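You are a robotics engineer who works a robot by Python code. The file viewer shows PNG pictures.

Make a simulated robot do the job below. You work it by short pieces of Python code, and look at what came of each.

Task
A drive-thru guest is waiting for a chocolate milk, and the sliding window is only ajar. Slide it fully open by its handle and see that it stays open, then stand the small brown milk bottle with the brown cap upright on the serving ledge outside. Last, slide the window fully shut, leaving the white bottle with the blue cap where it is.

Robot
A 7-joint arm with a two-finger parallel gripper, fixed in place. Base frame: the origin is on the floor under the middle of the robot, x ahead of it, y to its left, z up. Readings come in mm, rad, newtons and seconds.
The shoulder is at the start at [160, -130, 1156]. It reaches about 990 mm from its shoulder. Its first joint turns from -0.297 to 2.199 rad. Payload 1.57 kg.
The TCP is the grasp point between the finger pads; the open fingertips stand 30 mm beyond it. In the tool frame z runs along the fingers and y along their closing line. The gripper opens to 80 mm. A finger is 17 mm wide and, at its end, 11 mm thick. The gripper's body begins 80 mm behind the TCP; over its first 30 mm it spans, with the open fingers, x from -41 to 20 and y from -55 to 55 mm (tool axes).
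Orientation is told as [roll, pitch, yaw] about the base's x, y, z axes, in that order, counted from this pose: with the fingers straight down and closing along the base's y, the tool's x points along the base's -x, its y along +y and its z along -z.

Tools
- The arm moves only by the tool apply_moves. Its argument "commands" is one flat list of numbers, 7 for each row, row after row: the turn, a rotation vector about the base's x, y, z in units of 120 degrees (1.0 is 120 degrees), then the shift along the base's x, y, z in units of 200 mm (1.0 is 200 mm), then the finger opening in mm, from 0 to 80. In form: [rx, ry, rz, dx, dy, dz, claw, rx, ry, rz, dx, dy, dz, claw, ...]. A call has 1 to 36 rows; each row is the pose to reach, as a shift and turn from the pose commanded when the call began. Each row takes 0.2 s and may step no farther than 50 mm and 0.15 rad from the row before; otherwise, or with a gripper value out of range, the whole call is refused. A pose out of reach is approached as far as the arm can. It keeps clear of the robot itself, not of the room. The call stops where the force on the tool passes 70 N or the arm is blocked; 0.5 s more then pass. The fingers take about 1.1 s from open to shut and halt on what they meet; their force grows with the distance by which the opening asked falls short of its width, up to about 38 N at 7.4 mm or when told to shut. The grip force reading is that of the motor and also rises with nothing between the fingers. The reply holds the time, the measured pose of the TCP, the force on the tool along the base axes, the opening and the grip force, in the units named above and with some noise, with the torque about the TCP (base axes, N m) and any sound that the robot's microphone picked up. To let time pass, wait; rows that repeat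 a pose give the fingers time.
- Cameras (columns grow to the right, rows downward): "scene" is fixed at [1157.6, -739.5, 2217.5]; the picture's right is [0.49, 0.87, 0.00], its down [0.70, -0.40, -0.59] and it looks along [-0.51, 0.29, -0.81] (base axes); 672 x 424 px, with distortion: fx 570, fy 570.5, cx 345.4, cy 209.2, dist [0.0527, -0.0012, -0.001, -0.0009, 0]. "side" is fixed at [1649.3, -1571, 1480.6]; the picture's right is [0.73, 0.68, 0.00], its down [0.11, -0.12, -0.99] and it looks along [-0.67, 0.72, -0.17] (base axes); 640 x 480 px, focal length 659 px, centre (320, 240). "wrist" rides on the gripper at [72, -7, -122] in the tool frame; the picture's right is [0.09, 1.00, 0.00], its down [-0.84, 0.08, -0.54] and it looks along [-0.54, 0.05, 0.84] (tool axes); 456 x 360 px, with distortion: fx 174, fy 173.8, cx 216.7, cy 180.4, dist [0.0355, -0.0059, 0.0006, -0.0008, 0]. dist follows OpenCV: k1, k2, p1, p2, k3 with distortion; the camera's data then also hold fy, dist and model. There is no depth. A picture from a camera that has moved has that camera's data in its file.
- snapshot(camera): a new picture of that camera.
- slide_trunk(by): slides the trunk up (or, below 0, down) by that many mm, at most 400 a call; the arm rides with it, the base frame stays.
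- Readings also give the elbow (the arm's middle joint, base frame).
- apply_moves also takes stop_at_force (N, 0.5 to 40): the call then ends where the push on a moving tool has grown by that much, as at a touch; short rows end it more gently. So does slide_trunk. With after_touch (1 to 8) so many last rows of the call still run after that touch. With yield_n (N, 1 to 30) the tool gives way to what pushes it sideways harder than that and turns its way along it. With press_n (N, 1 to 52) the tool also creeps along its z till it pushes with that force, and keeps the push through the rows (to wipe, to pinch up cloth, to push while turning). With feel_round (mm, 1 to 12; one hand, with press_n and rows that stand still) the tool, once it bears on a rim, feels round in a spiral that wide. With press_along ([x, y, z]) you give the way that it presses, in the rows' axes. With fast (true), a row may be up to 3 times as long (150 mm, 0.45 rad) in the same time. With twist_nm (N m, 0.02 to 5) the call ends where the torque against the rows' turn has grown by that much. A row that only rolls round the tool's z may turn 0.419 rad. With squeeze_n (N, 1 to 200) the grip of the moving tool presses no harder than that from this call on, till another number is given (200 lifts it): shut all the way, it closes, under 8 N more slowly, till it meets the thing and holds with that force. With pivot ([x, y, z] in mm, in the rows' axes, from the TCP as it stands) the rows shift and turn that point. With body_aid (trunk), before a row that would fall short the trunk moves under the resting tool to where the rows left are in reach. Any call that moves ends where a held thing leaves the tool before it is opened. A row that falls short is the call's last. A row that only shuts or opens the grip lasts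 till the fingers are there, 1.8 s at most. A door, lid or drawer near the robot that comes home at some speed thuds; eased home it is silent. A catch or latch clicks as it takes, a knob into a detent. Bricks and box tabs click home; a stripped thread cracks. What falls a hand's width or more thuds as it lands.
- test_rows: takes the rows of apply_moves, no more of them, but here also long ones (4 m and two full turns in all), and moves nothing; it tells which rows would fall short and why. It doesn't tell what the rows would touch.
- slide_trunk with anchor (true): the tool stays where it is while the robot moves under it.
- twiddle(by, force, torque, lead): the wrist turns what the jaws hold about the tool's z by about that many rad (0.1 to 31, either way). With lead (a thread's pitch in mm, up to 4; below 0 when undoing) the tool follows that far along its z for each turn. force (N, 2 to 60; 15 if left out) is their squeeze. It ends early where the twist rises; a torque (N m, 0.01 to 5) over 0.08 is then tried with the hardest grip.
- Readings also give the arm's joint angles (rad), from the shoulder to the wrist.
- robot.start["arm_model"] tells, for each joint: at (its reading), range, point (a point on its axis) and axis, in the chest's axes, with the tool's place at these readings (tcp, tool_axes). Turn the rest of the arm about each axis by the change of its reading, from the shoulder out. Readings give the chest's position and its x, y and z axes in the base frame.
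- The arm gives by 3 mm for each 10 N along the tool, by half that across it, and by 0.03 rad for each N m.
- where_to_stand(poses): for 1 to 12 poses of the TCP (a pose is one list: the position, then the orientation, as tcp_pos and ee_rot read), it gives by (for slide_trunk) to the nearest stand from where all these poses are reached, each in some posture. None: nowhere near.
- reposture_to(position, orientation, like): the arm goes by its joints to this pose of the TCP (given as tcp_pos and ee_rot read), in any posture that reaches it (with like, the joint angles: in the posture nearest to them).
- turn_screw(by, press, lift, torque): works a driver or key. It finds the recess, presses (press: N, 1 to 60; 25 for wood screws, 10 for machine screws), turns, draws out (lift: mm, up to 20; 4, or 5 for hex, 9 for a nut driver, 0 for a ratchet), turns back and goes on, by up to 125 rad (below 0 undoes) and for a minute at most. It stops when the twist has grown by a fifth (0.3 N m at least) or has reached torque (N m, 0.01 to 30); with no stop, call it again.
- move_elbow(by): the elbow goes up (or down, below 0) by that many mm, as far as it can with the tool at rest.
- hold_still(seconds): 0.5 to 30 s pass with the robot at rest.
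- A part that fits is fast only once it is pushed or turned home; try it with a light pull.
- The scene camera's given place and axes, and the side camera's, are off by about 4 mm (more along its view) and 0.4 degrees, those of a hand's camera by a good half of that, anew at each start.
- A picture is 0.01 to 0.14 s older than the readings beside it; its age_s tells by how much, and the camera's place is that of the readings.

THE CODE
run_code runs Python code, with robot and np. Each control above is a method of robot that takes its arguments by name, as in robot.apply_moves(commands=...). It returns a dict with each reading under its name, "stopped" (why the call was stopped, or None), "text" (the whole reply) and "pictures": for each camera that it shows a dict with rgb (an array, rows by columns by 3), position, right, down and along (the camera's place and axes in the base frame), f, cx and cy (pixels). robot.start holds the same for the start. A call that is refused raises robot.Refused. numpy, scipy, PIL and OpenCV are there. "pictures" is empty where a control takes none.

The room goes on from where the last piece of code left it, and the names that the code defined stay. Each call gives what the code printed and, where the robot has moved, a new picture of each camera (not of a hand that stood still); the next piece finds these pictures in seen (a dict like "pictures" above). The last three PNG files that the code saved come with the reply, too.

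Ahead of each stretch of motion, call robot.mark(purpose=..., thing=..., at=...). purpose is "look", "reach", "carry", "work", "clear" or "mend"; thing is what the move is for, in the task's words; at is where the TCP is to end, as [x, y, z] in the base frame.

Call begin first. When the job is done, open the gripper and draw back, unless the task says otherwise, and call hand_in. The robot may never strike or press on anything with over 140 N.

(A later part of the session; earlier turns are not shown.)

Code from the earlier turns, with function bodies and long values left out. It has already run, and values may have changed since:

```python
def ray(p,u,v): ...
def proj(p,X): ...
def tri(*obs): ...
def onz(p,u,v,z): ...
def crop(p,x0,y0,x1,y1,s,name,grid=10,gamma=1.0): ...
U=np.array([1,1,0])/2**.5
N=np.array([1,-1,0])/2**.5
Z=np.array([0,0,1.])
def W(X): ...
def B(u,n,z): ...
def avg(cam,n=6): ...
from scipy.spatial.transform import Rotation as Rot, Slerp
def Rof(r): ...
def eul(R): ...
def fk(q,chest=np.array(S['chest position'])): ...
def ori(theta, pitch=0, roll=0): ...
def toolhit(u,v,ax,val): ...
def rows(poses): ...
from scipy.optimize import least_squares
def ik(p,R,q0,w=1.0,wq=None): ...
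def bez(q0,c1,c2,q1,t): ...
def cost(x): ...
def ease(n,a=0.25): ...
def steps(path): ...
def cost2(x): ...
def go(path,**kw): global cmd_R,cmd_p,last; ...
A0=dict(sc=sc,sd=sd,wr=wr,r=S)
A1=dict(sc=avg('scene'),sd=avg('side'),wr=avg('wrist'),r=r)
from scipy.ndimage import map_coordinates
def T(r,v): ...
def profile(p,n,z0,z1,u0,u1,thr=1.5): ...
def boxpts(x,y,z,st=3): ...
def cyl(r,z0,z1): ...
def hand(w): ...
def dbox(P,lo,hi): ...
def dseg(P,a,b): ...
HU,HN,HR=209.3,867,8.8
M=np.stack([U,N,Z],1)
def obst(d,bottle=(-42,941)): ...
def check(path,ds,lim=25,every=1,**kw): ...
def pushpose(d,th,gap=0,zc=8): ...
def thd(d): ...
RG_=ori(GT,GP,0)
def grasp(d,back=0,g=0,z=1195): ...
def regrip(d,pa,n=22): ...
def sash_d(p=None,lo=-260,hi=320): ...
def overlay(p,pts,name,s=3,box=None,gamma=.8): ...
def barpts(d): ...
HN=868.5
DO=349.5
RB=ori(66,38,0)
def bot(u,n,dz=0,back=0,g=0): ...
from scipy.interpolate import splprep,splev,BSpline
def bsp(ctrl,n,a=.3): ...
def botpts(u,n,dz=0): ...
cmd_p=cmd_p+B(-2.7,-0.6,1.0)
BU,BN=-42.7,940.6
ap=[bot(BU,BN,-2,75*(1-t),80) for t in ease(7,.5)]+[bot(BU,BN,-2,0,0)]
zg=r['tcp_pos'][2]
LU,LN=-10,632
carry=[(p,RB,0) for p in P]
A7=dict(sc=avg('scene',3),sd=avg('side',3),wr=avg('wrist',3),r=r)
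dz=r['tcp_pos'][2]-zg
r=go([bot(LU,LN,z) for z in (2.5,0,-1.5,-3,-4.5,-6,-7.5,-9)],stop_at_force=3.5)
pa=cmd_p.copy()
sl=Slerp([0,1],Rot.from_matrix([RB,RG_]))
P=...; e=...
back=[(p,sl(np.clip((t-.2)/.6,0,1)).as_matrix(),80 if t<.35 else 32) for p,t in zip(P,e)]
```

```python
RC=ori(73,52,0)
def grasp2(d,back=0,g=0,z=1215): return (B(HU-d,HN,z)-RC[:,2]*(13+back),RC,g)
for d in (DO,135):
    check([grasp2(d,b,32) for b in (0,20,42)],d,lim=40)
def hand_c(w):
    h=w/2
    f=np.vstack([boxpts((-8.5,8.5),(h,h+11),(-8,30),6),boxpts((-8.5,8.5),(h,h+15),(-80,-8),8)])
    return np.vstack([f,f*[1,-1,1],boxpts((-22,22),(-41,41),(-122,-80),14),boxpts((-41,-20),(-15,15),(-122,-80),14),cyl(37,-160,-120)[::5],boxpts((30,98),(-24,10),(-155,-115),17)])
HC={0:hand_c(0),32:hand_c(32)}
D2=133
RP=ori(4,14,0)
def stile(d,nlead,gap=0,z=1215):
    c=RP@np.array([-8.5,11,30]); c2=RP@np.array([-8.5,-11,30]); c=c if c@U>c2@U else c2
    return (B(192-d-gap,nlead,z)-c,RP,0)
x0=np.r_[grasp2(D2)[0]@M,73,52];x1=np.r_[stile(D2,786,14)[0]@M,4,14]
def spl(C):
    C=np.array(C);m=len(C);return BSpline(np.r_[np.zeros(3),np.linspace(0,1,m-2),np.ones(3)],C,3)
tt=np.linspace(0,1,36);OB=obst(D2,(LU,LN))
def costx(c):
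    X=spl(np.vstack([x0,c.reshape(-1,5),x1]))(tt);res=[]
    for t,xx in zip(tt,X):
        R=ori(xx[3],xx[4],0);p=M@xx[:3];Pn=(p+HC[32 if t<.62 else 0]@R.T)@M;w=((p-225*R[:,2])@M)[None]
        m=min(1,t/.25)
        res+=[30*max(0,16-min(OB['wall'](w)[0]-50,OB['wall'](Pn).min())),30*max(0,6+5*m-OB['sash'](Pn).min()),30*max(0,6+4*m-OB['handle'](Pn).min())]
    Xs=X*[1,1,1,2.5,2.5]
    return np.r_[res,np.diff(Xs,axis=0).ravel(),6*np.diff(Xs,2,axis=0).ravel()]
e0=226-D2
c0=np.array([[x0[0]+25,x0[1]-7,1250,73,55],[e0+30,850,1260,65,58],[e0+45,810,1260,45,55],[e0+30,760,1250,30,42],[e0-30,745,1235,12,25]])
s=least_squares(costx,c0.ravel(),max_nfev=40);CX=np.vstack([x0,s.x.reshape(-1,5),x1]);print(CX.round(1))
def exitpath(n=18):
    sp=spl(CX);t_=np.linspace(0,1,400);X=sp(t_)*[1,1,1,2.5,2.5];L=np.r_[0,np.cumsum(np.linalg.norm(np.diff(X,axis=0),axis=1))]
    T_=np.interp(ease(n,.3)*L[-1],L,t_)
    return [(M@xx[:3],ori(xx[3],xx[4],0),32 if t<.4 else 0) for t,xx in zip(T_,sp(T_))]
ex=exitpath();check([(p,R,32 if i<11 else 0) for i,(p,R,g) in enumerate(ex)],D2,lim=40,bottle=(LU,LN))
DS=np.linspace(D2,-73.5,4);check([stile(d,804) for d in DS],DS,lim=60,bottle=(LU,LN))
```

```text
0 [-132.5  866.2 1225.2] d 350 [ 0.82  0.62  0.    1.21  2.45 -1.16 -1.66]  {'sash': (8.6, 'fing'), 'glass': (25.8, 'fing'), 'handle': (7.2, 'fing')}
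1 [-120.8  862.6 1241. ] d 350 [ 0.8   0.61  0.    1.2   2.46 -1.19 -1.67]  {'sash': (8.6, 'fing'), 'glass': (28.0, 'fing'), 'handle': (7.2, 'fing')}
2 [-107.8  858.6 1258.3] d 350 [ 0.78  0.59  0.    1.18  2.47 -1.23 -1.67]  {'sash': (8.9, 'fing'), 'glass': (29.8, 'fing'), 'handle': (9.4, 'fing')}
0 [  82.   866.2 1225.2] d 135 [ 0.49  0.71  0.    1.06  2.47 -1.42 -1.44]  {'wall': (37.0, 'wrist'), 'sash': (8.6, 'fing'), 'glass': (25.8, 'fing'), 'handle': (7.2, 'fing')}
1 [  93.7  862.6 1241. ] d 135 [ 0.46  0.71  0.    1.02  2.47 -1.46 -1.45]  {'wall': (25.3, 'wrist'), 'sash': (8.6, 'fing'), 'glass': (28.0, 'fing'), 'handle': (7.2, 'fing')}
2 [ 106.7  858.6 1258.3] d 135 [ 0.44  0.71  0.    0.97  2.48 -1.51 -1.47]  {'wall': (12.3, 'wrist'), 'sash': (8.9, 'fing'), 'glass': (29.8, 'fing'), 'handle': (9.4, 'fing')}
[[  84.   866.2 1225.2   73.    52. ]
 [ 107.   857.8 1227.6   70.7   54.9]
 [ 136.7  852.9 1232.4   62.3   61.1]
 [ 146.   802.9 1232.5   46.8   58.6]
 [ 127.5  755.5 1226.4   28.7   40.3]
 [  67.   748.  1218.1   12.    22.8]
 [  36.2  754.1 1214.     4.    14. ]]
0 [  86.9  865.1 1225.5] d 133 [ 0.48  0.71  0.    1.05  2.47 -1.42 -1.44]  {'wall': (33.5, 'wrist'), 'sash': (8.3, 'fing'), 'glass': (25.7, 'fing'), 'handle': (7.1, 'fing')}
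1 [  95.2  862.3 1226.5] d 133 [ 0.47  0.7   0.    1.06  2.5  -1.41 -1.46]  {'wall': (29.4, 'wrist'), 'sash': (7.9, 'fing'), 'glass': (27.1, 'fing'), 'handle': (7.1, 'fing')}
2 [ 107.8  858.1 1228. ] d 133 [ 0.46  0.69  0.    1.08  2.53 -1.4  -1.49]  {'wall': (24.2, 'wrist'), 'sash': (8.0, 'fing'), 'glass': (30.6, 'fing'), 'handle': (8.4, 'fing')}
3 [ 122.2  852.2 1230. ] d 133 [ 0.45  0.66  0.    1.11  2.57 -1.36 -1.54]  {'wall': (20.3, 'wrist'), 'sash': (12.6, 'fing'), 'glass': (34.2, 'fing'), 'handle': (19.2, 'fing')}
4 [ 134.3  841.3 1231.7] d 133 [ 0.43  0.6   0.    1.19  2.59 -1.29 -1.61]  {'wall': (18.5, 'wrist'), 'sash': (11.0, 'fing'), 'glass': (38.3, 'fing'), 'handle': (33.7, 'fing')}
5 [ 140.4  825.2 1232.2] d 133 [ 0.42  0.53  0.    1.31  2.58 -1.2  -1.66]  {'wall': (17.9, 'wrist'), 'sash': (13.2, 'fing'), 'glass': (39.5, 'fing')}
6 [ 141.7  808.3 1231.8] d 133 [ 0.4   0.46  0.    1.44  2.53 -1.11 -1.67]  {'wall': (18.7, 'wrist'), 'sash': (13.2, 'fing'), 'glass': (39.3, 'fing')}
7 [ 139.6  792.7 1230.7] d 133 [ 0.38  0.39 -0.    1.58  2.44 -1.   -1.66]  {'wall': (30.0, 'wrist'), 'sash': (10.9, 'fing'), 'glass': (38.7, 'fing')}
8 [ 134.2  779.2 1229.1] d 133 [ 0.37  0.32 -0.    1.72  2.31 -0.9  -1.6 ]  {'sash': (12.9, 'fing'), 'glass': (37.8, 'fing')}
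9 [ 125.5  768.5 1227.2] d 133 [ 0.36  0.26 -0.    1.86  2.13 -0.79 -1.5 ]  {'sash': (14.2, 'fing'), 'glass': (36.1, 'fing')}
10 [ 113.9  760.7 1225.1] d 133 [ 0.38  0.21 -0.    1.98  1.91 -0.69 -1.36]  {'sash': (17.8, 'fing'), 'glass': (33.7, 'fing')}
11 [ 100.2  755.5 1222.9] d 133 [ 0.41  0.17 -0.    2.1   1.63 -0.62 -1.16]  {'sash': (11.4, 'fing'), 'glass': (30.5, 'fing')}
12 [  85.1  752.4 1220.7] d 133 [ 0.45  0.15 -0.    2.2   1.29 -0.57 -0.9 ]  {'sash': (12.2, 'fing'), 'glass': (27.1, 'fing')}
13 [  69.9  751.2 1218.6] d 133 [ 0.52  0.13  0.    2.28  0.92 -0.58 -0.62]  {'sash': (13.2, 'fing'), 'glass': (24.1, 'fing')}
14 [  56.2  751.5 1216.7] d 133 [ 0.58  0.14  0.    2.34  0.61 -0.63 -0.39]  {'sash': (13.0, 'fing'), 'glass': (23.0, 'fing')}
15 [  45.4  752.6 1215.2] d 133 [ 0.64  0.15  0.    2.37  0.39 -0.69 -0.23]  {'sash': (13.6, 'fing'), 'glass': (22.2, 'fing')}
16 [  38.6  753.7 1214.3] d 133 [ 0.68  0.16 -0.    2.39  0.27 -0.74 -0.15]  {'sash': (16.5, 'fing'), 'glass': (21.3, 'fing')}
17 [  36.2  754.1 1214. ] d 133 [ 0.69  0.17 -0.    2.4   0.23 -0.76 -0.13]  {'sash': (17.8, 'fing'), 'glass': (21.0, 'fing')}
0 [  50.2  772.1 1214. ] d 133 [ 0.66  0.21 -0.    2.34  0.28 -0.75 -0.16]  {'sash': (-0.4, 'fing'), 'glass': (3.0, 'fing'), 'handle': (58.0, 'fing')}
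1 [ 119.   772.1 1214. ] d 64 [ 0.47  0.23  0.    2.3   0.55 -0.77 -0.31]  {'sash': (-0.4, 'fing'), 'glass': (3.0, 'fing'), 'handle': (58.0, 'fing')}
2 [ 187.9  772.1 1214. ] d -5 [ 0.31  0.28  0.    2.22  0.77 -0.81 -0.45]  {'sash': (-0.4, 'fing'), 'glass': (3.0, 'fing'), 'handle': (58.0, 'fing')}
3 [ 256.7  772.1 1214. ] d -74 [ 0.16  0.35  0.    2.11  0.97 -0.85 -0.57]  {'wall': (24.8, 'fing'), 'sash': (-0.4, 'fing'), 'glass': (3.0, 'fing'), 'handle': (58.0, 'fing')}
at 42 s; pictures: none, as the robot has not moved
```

```python
pa=np.array(bot(LU,LN,-3)[0]);cmd_p=pa.copy();cmd_R=RB
sl=Slerp([0,1],Rot.from_matrix([RB,RC]))
pre=grasp2(DO,42)[0];hb=B(np.sin(np.radians(73)),-np.cos(np.radians(73)),0)
pre=grasp2(DO)[0]+hb*40+Z*12
P,e=bsp([pa,pa-RB[:,2]*40+Z*10,pa-RB[:,2]*60+Z*90,B(10,760,1215),pre+hb*70+N*10,pre+hb*25+Z*4,pre],17)
back=[(p,sl(np.clip((t-.2)/.65,0,1)).as_matrix(),80 if t<.38 else 32) for p,t in zip(P,e)]
print(steps(back));check(back,DO,lim=30,bottle=(LU,LN),every=2)
print(robot.test_rows(commands=rows(back[::3]+[grasp2(DO),grasp2(240),grasp2(D2)]+ex+[stile(D2,804),stile(30,804),stile(-80,804)]))['text'])
robot.mark(purpose='clear',thing='small brown milk bottle',at=pa.tolist())
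r=go([(pa,RB,80)])
robot.mark(purpose='reach',thing='window handle',at=grasp2(DO)[0].tolist())
r=go(back)
A8=dict(sc=avg('scene',3),sd=avg('side',3),wr=avg('wrist',3),r=r)
print(sash_d(A8['sd']))
overlay(A8['wr'],barpts(DO),'a.png',4,(80,40,360,280))
overlay(A8['sd'],botpts(LU,LN,0),'b.png',8,(230,250,360,360))
```

```text
(np.float64(32.8), 0.032)
0 [  -4.1  629.4 1007.3] d 350 [ 0.41  0.55 -0.    2.32  1.74 -0.92 -0.35]  {'brown': (13.0, 'fing')}
2 [  14.1  622.  1039. ] d 350 [ 0.36  0.47  0.    2.31  1.84 -0.96 -0.45]  {'brown': (12.3, 'fing')}
4 [  27.5  626.8 1097.8] d 350 [ 0.34  0.34  0.    2.25  1.99 -1.02 -0.66]  {'brown': (20.6, 'fing')}
6 [  25.7  663.4 1151.2] d 350 [ 0.4   0.29 -0.    2.09  2.13 -1.07 -0.91]  {}
8 [  16.1  716.6 1188.2] d 350 [ 0.48  0.33 -0.    1.87  2.24 -1.11 -1.13]  {}
10 [5.0000e-01 7.7430e+02 1.2153e+03] d 350 [ 0.56  0.42  0.    1.62  2.34 -1.16 -1.32]  {}
12 [ -29.3  828.4 1233.8] d 350 [ 0.64  0.53  0.    1.35  2.43 -1.23 -1.49]  {}
14 [ -75.4  849.4 1239.2] d 350 [ 0.73  0.57 -0.    1.26  2.45 -1.22 -1.59]  {'sash': (18.4, 'fing')}
16 [ -94.3  854.5 1237.2] d 350 [ 0.76  0.59 -0.    1.25  2.45 -1.2  -1.61]  {'sash': (12.6, 'fing'), 'handle': (19.1, 'fing')}
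every row is in reach
time: 43.1
tcp_pos: [441.2, -451.0, 1004.0]
ee_rot: [-0.002, -0.906, -1.939]
contact_force: [0.1, 0.5, 0.6]
mean force: [0.1, 0.18, -0.41]
moment: [0.02, 0.01, -0.02]
grip_width: 79.4
gripper_force: 0.1
joint angles: [0.199, 0.574, -0.258, 2.318, 1.787, -0.789, -0.37]
elbow: [402.4, -189.9, 1471.0]
joints allow a turn about the tool's z of: [3.491, -2.618]
trunk travel left (down, up): [-731.0, 59.0]
chest position: [159.7, -0.8, 1156.1]
chest axes: [[1.0, 0.0, -0.0005], [0.0, 1.0, 0.0], [0.0005, 0.0, 1.0]]
W tcp [  -6.9  630.9 1004. ] aim [  -7.1  630.7 1003.5] F(u,n,z) [ 0.4 -0.3  0.6] rot err 0.0038 stopped None
time: 47.0
tcp_pos: [538.4, -670.8, 1237.3]
ee_rot: [-0.006, -0.664, -2.058]
contact_force: [-0.2, 1.1, -0.1]
moment: [0.02, 0.01, -0.01]
grip_width: 32.1
gripper_force: 0.0
joint angles: [0.66, 0.59, -0.161, 1.25, 2.545, -1.168, -1.665]
elbow: [358.8, -293.4, 1465.6]
joints allow a turn about the tool's z of: [4.712, -1.396]
trunk travel left (down, up): [-731.0, 59.0]
chest position: [159.7, -1.2, 1156.3]
chest axes: [[1.0, 0.0, -0.0005], [0.0, 1.0, 0.0003], [0.0005, -0.0003, 1.0]]
W tcp [ -93.6  855.  1237.3] aim [ -94.3  854.5 1237.2] F(u,n,z) [ 0.6 -0.9 -0.1] rot err 0.0053 stopped None
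[(-205.0, -81.9), (-172.0, 37.7), (-168.25, 40.9), (-157.0, -91.9), (-123.0, 46.0), (-120.0, 38.3), (287.0, -64.9)]
at 47 s; pictures: scene, wrist, side, a.png, b.png
```

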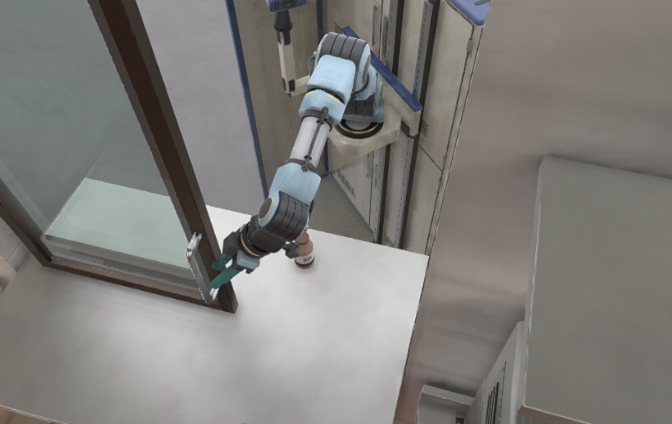

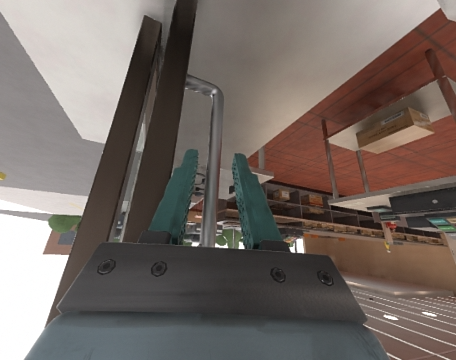

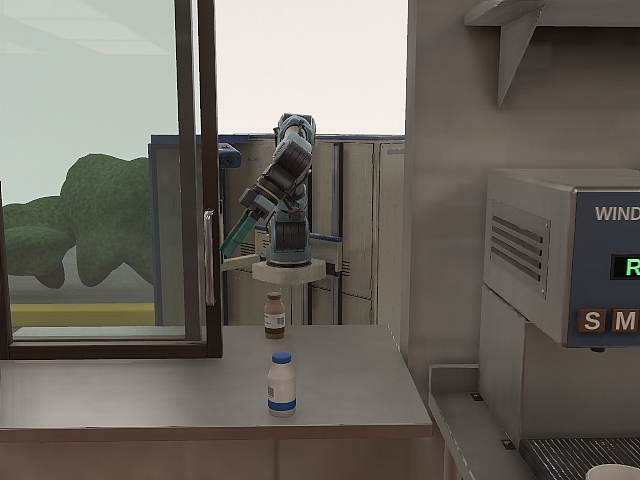

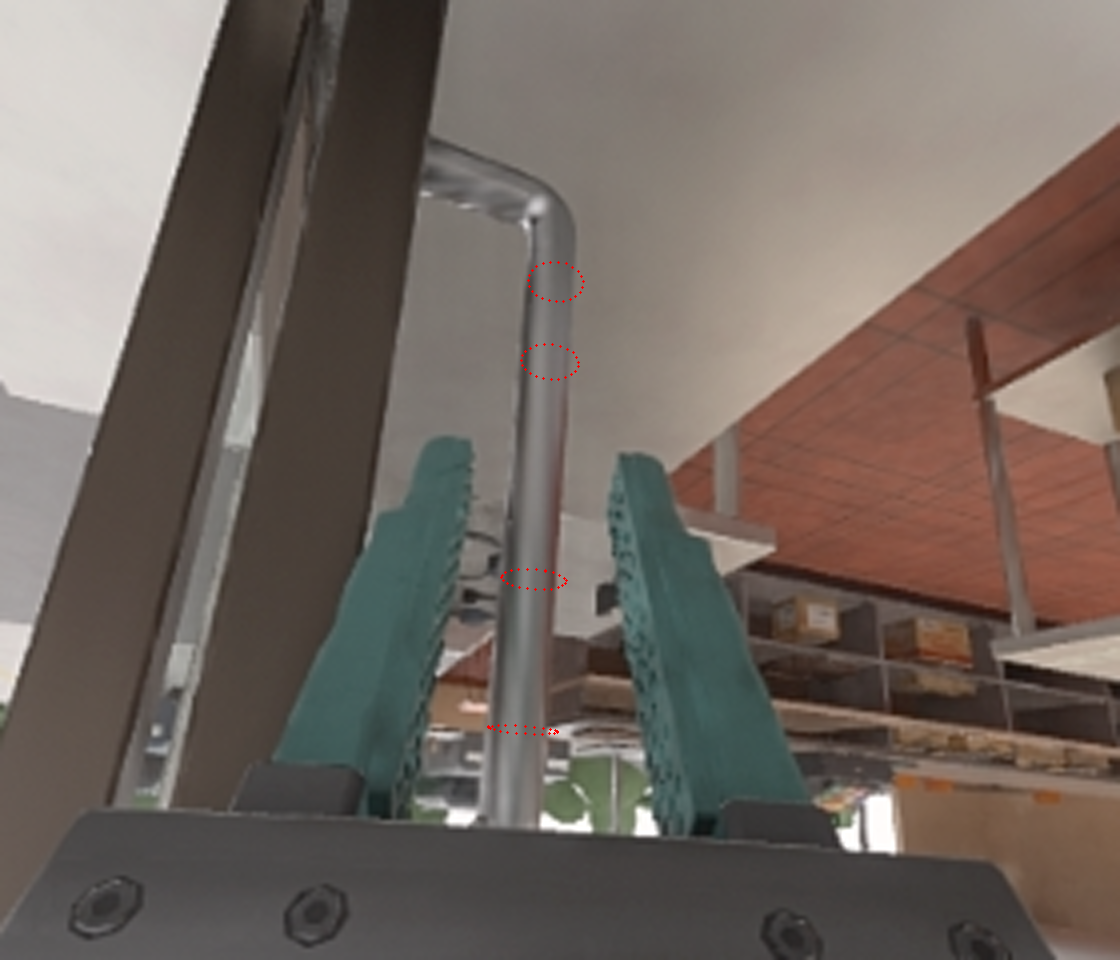

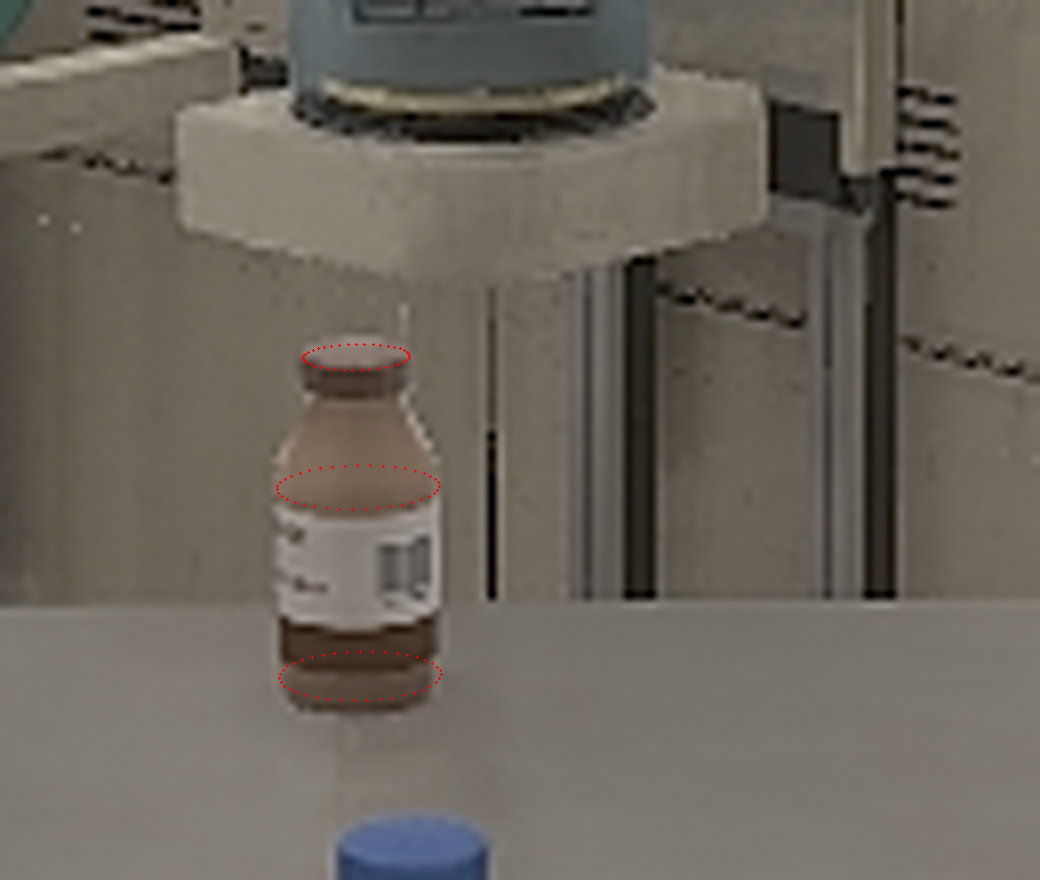

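```python
g0=grasp2(DO+1)[0]
r=go([(pre+(g0-pre)*t,RC,32) for t in ease(5,.5)]+[(g0,RC,0)],squeeze_n=200)
if not r['stopped'] and 13<r['grip_width']<19:
    robot.mark(purpose='work',thing='sliding window, by its handle',at=grasp2(D2)[0].tolist())
    r=go([grasp2(DO+1+(D2-1-DO-1)*t) for t in ease(17,.4)])
A9=dict(sc=avg('scene',3),sd=avg('side',3),wr=avg('wrist',3),r=r)
print(sash_d(A9['sd']))
crop(A9['sc'],270,150,470,350,5,'a.png',grid=20,gamma=.7)
```

```text
time: 49.1
tcp_pos: [516.7, -705.0, 1225.2]
ee_rot: [0.0, -0.664, -2.063]
contact_force: [-2.5, 2.6, -0.7]
moment: [-0.11, -0.21, -0.02]
grip_width: 15.7
gripper_force: 37.8
joint angles: [0.71, 0.625, -0.187, 1.227, 2.571, -1.112, -1.719]
elbow: [357.7, -312.4, 1460.8]
joints allow a turn about the tool's z of: [4.887, -1.396]
trunk travel left (down, up): [-731.0, 59.0]
chest position: [159.5, -1.1, 1156.3]
chest axes: [[1.0, 0.0, -0.0004], [0.0, 1.0, 0.0002], [0.0004, -0.0002, 1.0]]
W tcp [-133.1  863.9 1225.2] aim [-133.5  866.2 1225.2] F(u,n,z) [ 0.1 -3.6 -0.7] rot err 0.0036 stopped None
time: 52.8
tcp_pos: [668.9, -555.0, 1224.6]
ee_rot: [0.003, -0.67, -2.074]
contact_force: [-8.3, -0.1, -0.3]
moment: [-0.2, -0.11, -0.17]
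grip_width: 15.7
gripper_force: 37.8
joint angles: [0.412, 0.712, -0.136, 1.068, 2.552, -1.388, -1.468]
elbow: [426.4, -253.8, 1435.5]
joints allow a turn about the tool's z of: [4.538, -1.571]
trunk travel left (down, up): [-731.0, 59.0]
chest position: [160.3, 0.0, 1156.6]
chest axes: [[1.0, 0.0, -0.0002], [0.0, 1.0, 0.0003], [0.0002, -0.0003, 1.0]]
W tcp [  80.5  865.4 1224.6] aim [  85.   866.2 1225.2] F(u,n,z) [-5.9 -5.8 -0.3] rot err 0.0145 stopped None
[(-205.0, -82.9), (-172.0, 37.8), (-168.25, 39.9), (56.0, -119.8), (90.0, 102.1), (287.0, -65.1)]
at 53 s; pictures: scene, wrist, side, a.png
```

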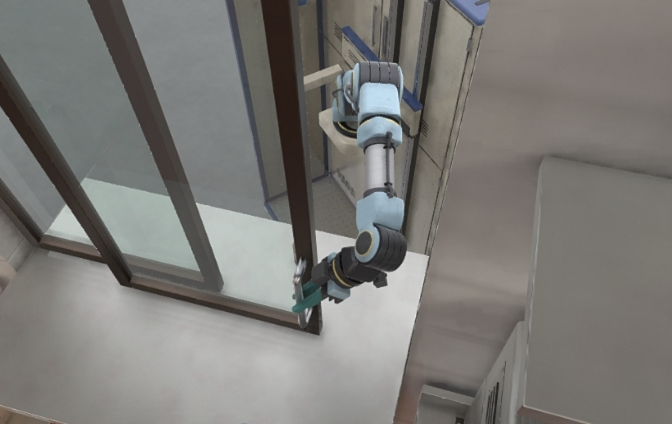

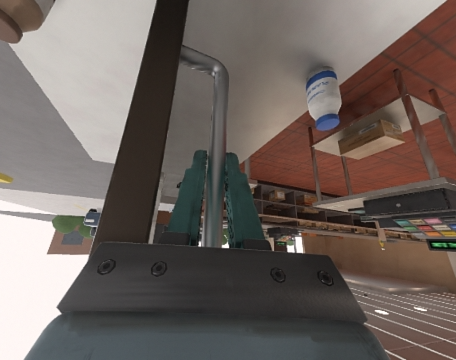

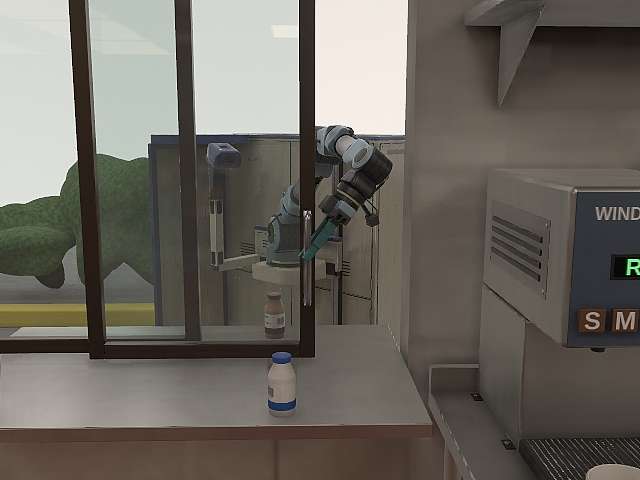

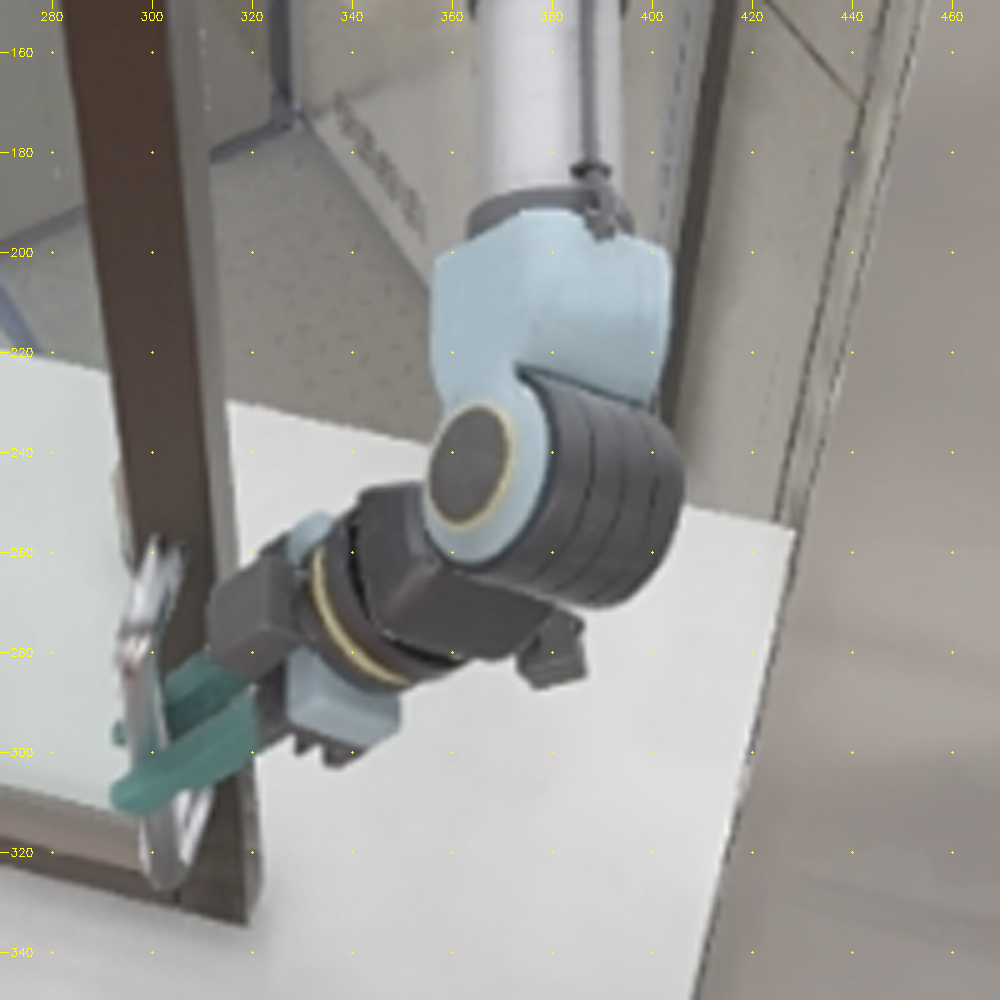

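```python
D3=136.5
CX[-1,:3]=stile(D3,786,14)[0]@M
ex=exitpath(19);ex=[(p,R,32 if i<5 else 0) for i,(p,R,g) in enumerate(ex)]
print(steps(ex));print(robot.test_rows(commands=rows(ex))['text'])
robot.mark(purpose='clear',thing='window handle',at=cmd_p.tolist())
r=go([(cmd_p.copy(),RC,32)])
robot.mark(purpose='reach',thing='sliding window, front stile from outside',at=stile(D3,804,3)[0].tolist())
r=go(ex)
A10=dict(sc=avg('scene',3),sd=avg('side',3),wr=avg('wrist',3),r=r)
print(sash_d(A10['sd']))
pts=np.array([B(192-D3,n,z) for n in (797.5,807,822) for z in np.arange(1000,1300,8)]+[B(226-D3,797.5,z) for z in np.arange(1000,1300,8)])
overlay(A10['wr'],pts,'a.png',3,gamma=.6)
crop(A10['sc'],260,190,370,340,7,'b.png',gamma=.7)
```

```text
(np.float64(16.4), 0.121)
every row is in reach
time: 54.2
tcp_pos: [669.0, -554.6, 1224.9]
ee_rot: [0.003, -0.67, -2.074]
contact_force: [-0.9, -0.2, -0.1]
mean force: [-0.17, 0.74, 0.05]
moment: [0.01, -0.01, 0.0]
grip_width: 31.7
gripper_force: 0.0
joint angles: [0.414, 0.71, -0.136, 1.07, 2.55, -1.388, -1.468]
elbow: [422.6, -254.3, 1434.0]
joints allow a turn about the tool's z of: [4.538, -1.571]
trunk travel left (down, up): [-732.0, 58.0]
chest position: [160.7, 0.1, 1156.6]
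chest axes: [[1.0, 0.0, -0.0006], [0.0, 1.0, 0.0002], [0.0006, -0.0002, 1.0]]
W tcp [  80.9  865.2 1224.9] aim [  85.   866.2 1225.2] F(u,n,z) [-0.8 -0.5 -0.1] rot err 0.0145 stopped None
time: 58.3
tcp_pos: [556.8, -508.3, 1214.0]
ee_rot: [0.02, -1.324, -0.873]
contact_force: [0.5, 0.5, 0.9]
moment: [-0.01, -0.02, 0.0]
grip_width: 0.3
gripper_force: 28.8
joint angles: [0.623, 0.162, -0.087, 2.402, 0.201, -0.749, -0.093]
elbow: [240.4, -192.4, 1548.5]
joints allow a turn about the tool's z of: [3.142, -3.316]
trunk travel left (down, up): [-732.0, 58.0]
chest position: [160.3, 0.2, 1156.8]
chest axes: [[1.0, 0.0, -0.0003], [0.0, 1.0, 0.0001], [0.0003, -0.0001, 1.0]]
W tcp [  34.3  753.1 1214. ] aim [  32.7  754.1 1214. ] F(u,n,z) [0.7 0.  0.9] rot err 0.0057 stopped None
[(-205.0, -83.1), (-172.0, 37.8), (-168.25, 39.9), (57.5, -54.0), (91.75, 53.4), (287.0, -65.1)]
at 58 s; pictures: scene, wrist, side, a.png, b.png
```

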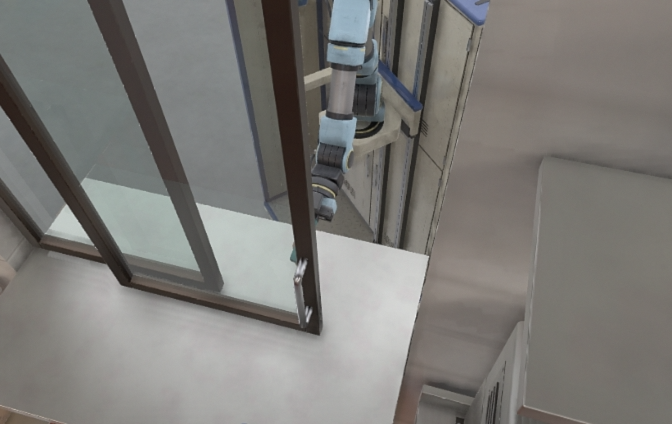

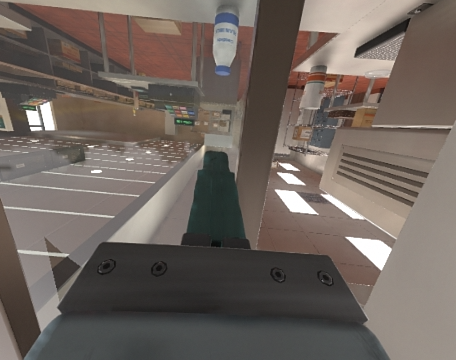

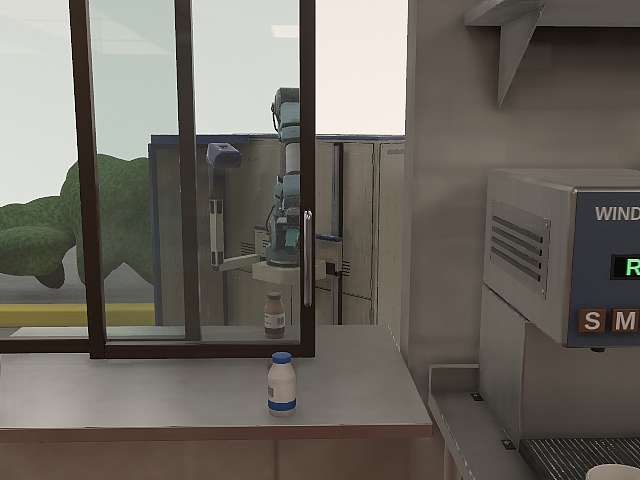

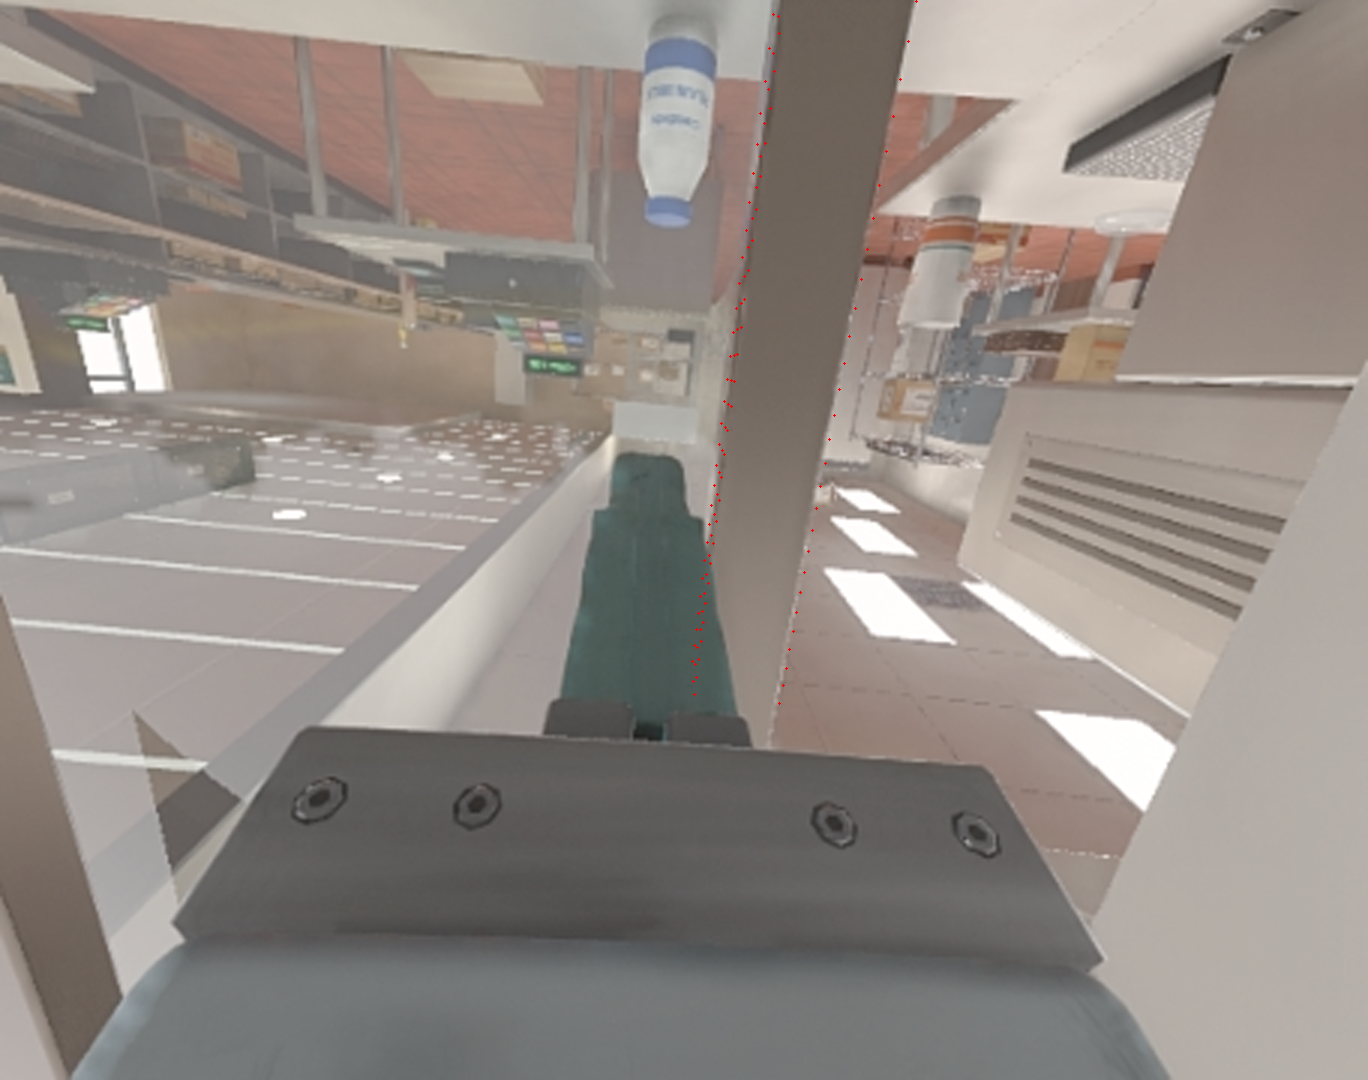

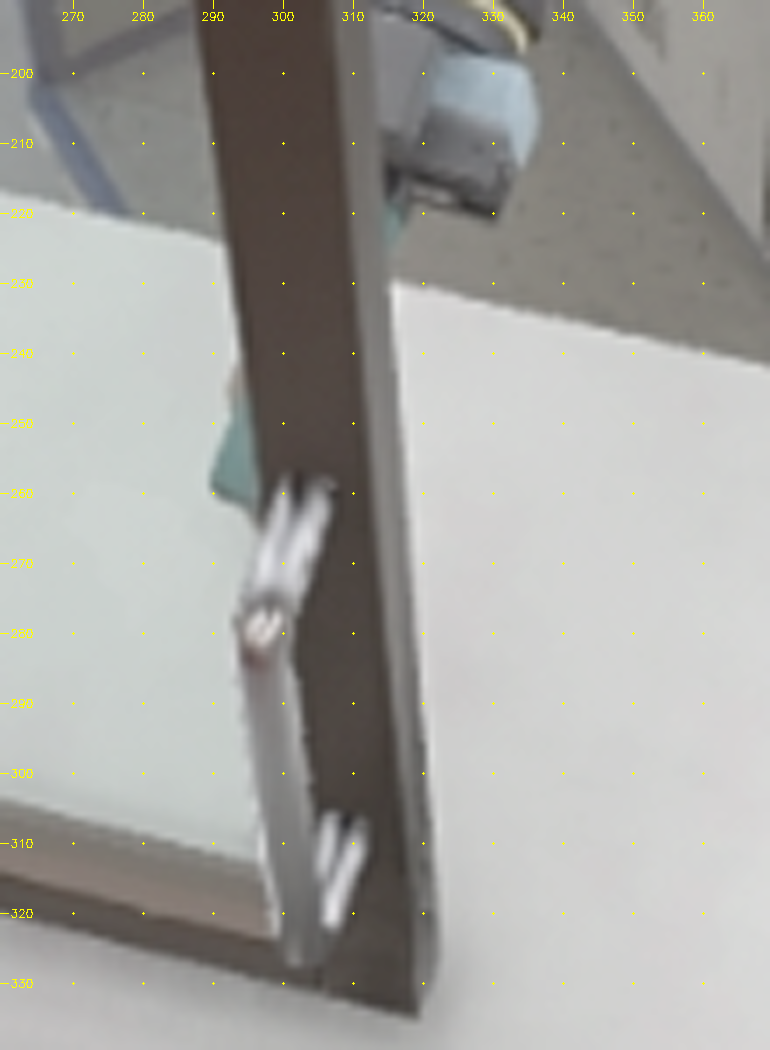

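```python
def profn(p,u0,u1,z,n0=780,n1=840):
    ns=np.arange(n0,n1,1.);g=p['rgb'].astype(float).mean(2);acc=[]
    for u in np.linspace(u0,u1,80):
        px=proj(p,np.array([B(u,n,z) for n in ns]));acc.append(map_coordinates(g,[px[:,1],px[:,0]],order=1))
    return dict(zip(ns.astype(int).tolist(),np.mean(acc,0).round().astype(int).tolist()))
print(profn(A1['wr'],100,180,995))
print(profn(A0['sc'],0,150,995))
crop(A1['wr'],350,50,430,130,12,'a.png',gamma=.7)
crop(A0['sc'],290,300,360,350,14,'b.png',gamma=.7)
```

```text
{780: 64, 781: 64, 782: 64, 783: 64, 784: 64, 785: 64, 786: 64, 787: 64, 788: 64, 789: 64, 790: 64, 791: 64, 792: 64, 793: 64, 794: 64, 795: 64, 796: 65, 797: 69, 798: 73, 799: 73, 800: 71, 801: 76, 802: 89, 803: 95, 804: 95, 805: 95, 806: 95, 807: 96, 808: 96, 809: 96, 810: 97, 811: 98, 812: 98, 813: 98, 814: 98, 815: 98, 816: 98, 817: 98, 818: 98, 819: 98, 820: 97, 821: 97, 822: 96, 823: 95, 824: 102, 825: 124, 826: 151, 827: 166, 828: 169, 829: 168, 830: 167, 831: 166, 832: 166, 833: 165, 834: 165, 835: 164, 836: 164, 837: 164, 838: 164, 839: 164}
{780: 182, 781: 181, 782: 181, 783: 180, 784: 180, 785: 179, 786: 178, 787: 177, 788: 175, 789: 173, 790: 171, 791: 170, 792: 169, 793: 168, 794: 168, 795: 167, 796: 162, 797: 152, 798: 135, 799: 118, 800: 106, 801: 101, 802: 99, 803: 97, 804: 94, 805: 91, 806: 89, 807: 88, 808: 88, 809: 88, 810: 88, 811: 88, 812: 89, 813: 90, 814: 92, 815: 93, 816: 94, 817: 95, 818: 95, 819: 95, 820: 95, 821: 94, 822: 90, 823: 81, 824: 68, 825: 58, 826: 52, 827: 50, 828: 51, 829: 51, 830: 52, 831: 52, 832: 51, 833: 51, 834: 51, 835: 54, 836: 63, 837: 79, 838: 99, 839: 116}
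at 58 s; pictures: a.png, b.png
```

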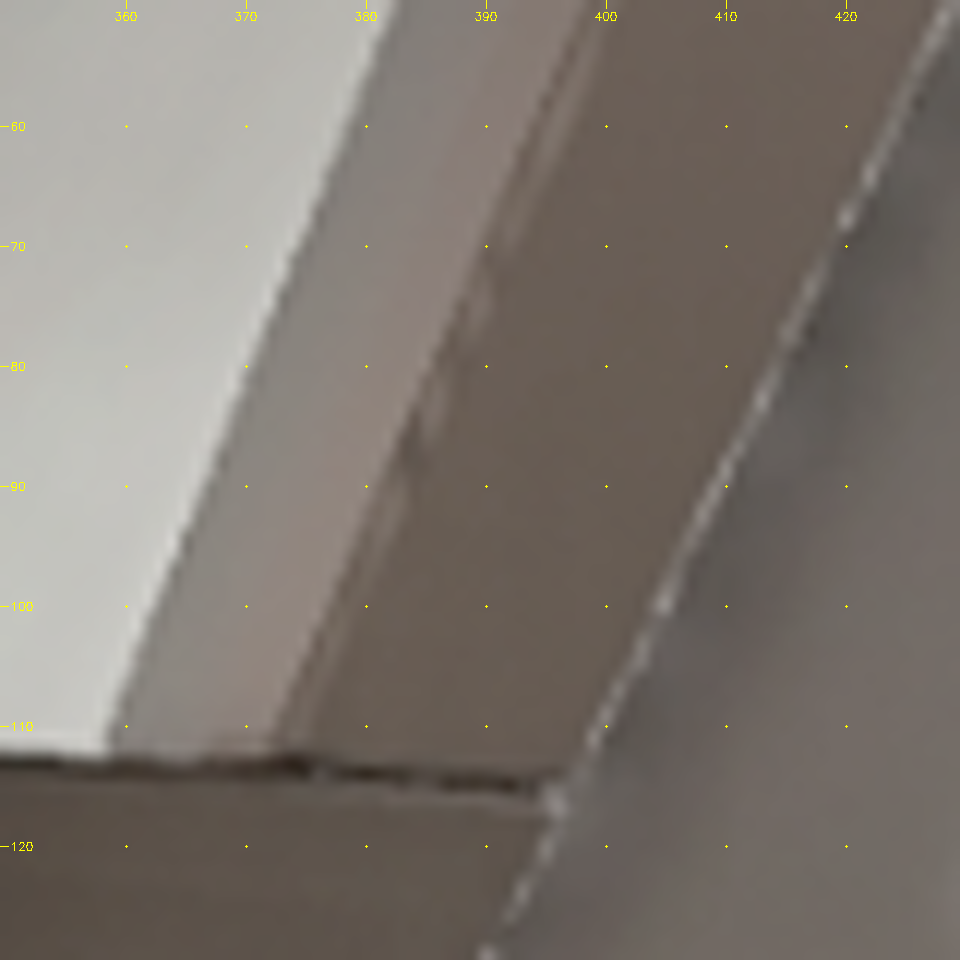

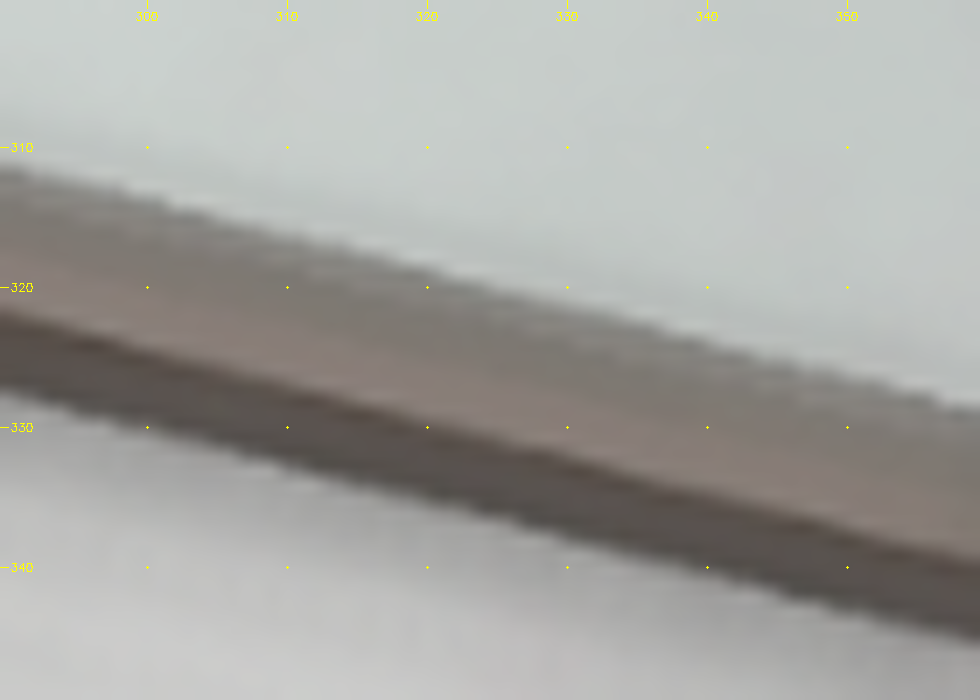

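```python
D3=134.7
pp=[stile(D3,n,g) for n,g in ((789,13),(792,10),(795,8),(797,7),(799,6.5),(801,6),(802.5,6),(804,6),(805.5,6),(807,6),(808.5,6),(810,6))]
r=go(pp,stop_at_force=3)
print('lead corner',[W(T(r,[-8.5,s_*11,30])[0]) for s_ in (1,-1)])
print(sash_d())
```

```text
time: 61.2
tcp_pos: [579.5, -518.0, 1215.3]
ee_rot: [0.016, -1.324, -0.871]
contact_force: [-0.7, 1.1, 0.0]
moment: [0.0, -0.04, 0.02]
grip_width: 0.3
gripper_force: 30.0
joint angles: [0.607, 0.206, -0.082, 2.335, 0.236, -0.73, -0.115]
elbow: [257.3, -198.9, 1541.6]
joints allow a turn about the tool's z of: [3.316, -3.316]
trunk travel left (down, up): [-732.0, 58.0]
chest position: [160.4, 0.2, 1156.8]
chest axes: [[1.0, 0.0, -0.0003], [0.0, 1.0, 0.0001], [0.0003, -0.0001, 1.0]]
stopped in row 12: the force on the tool changed by as much as was asked; the commanded pose now lies on the row's line, as far along as the tool got
W tcp [  43.5  776.  1215.3] aim [  42.5  778.1 1214. ] F(u,n,z) [ 0.3 -1.3  0. ] rot err 0.0046 stopped stopped in row 12: the force on the tool changed by as much as was asked; the commanded pose now lies on the row's line, as far along as the tool got
lead corner [array([  52.3,  807.9, 1216.3]), array([  30.3,  806.4, 1216.2])]
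[(-205.0, -83.1), (-172.0, 37.8), (-168.25, 40.0), (57.5, -53.8), (91.75, 53.5), (287.0, -65.1)]
at 61 s; pictures: scene, wrist, side
```

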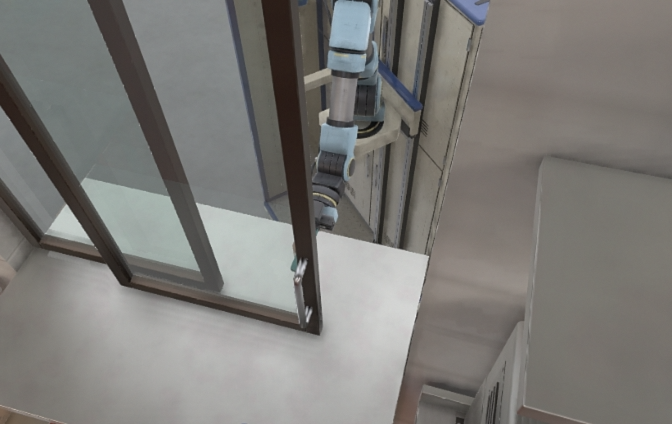

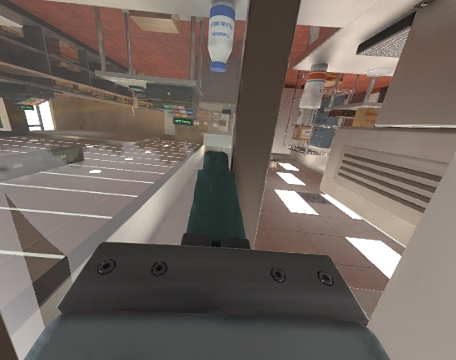

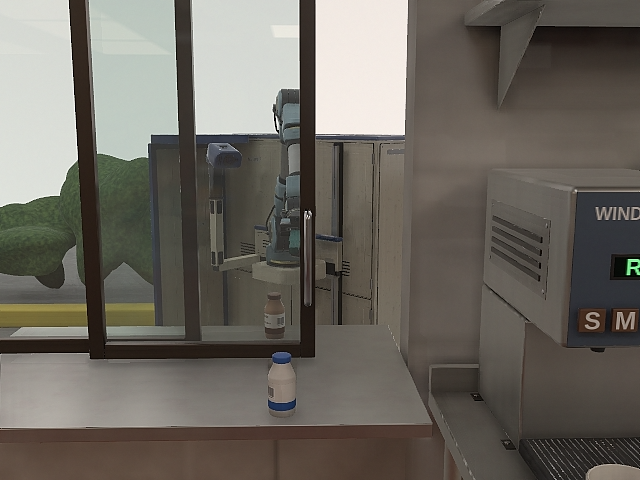

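```python
cmd_p=stile(D3,808,6)[0];cmd_R=RP
robot.mark(purpose='work',thing='sliding window',at=stile(-73,807)[0].tolist())
d0=D3+6
r=go([stile(d0+(-52-d0)*t,807.3) for t in ease(17,.45)])
print(sash_d())
if not r['stopped'] and np.linalg.norm(r['contact_force'])<15:
    r=go([stile(d,807.3) for d in np.arange(-56,-97,-4)],stop_at_force=14)
A11=dict(sc=avg('scene',3),sd=avg('side',3),wr=avg('wrist',3),r=r)
print(sash_d(A11['sd']))
print('lead corner',[W(T(r,[-8.5,s_*11,30])[0]) for s_ in (1,-1)])
crop(A11['wr'],0,0,456,360,3,'a.png',grid=20,gamma=.7)
crop(A11['sd'],330,190,450,380,6,'b.png',gamma=.7)
crop(A11['sc'],350,200,470,380,6,'c.png',gamma=.7)
```

```text
time: 64.9
tcp_pos: [712.0, -382.6, 1213.1]
ee_rot: [-0.003, -1.325, -0.861]
contact_force: [-6.5, -3.1, -1.5]
moment: [-0.01, -0.02, -0.12]
grip_width: 0.3
gripper_force: 29.7
joint angles: [0.236, 0.33, 0.031, 2.145, 0.916, -0.848, -0.539]
elbow: [323.6, -166.5, 1525.7]
joints allow a turn about the tool's z of: [3.665, -2.618]
trunk travel left (down, up): [-732.0, 58.0]
chest position: [160.2, 0.2, 1156.8]
chest axes: [[1.0, 0.0, -0.0002], [0.0, 1.0, 0.0001], [0.0002, -0.0001, 1.0]]
W tcp [ 232.9  774.  1213.1] aim [ 235.2  775.4 1214. ] F(u,n,z) [-6.8 -2.4 -1.5] rot err 0.0088 stopped None
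[(-237.75, -89.6), (-172.0, 38.2), (-168.25, 39.8), (239.5, -35.9), (243.5, -47.9), (277.25, 90.8), (287.0, -69.1)]
time: 67.0
tcp_pos: [726.2, -369.3, 1213.9]
ee_rot: [-0.003, -1.327, -0.863]
contact_force: [-3.7, -2.1, 0.1]
moment: [0.03, -0.01, -0.07]
grip_width: 0.3
gripper_force: 28.8
joint angles: [0.206, 0.351, 0.042, 2.108, 0.974, -0.864, -0.578]
elbow: [332.4, -165.4, 1522.5]
joints allow a turn about the tool's z of: [3.665, -2.618]
trunk travel left (down, up): [-732.0, 58.0]
chest position: [160.4, 0.3, 1156.8]
chest axes: [[1.0, 0.0002, -0.0003], [-0.0002, 1.0, 0.0], [0.0003, 0.0, 1.0]]
heard: click
stopped in row 8: the force on the tool changed by as much as was asked; the commanded pose now lies on the row's line, as far along as the tool got
W tcp [ 252.4  774.6 1213.9] aim [ 279.2  775.4 1214. ] F(u,n,z) [-4.1 -1.1  0.1] rot err 0.0107 stopped stopped in row 8: the force on the tool changed by as much as was asked; the commanded pose now lies on the row's line, as far along as the tool got
[(-217.75, -92.1), (-184.0, 44.9), (-179.75, -41.3), (-172.0, 38.9), (-168.25, 40.2), (259.0, -39.4), (263.0, -42.1), (306.0, 27.6)]
lead corner [array([ 260.8,  806.6, 1214.9]), array([ 238.9,  804.8, 1214.9])]
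at 67 s; pictures: scene, wrist, side, a.png, b.png, c.png
```

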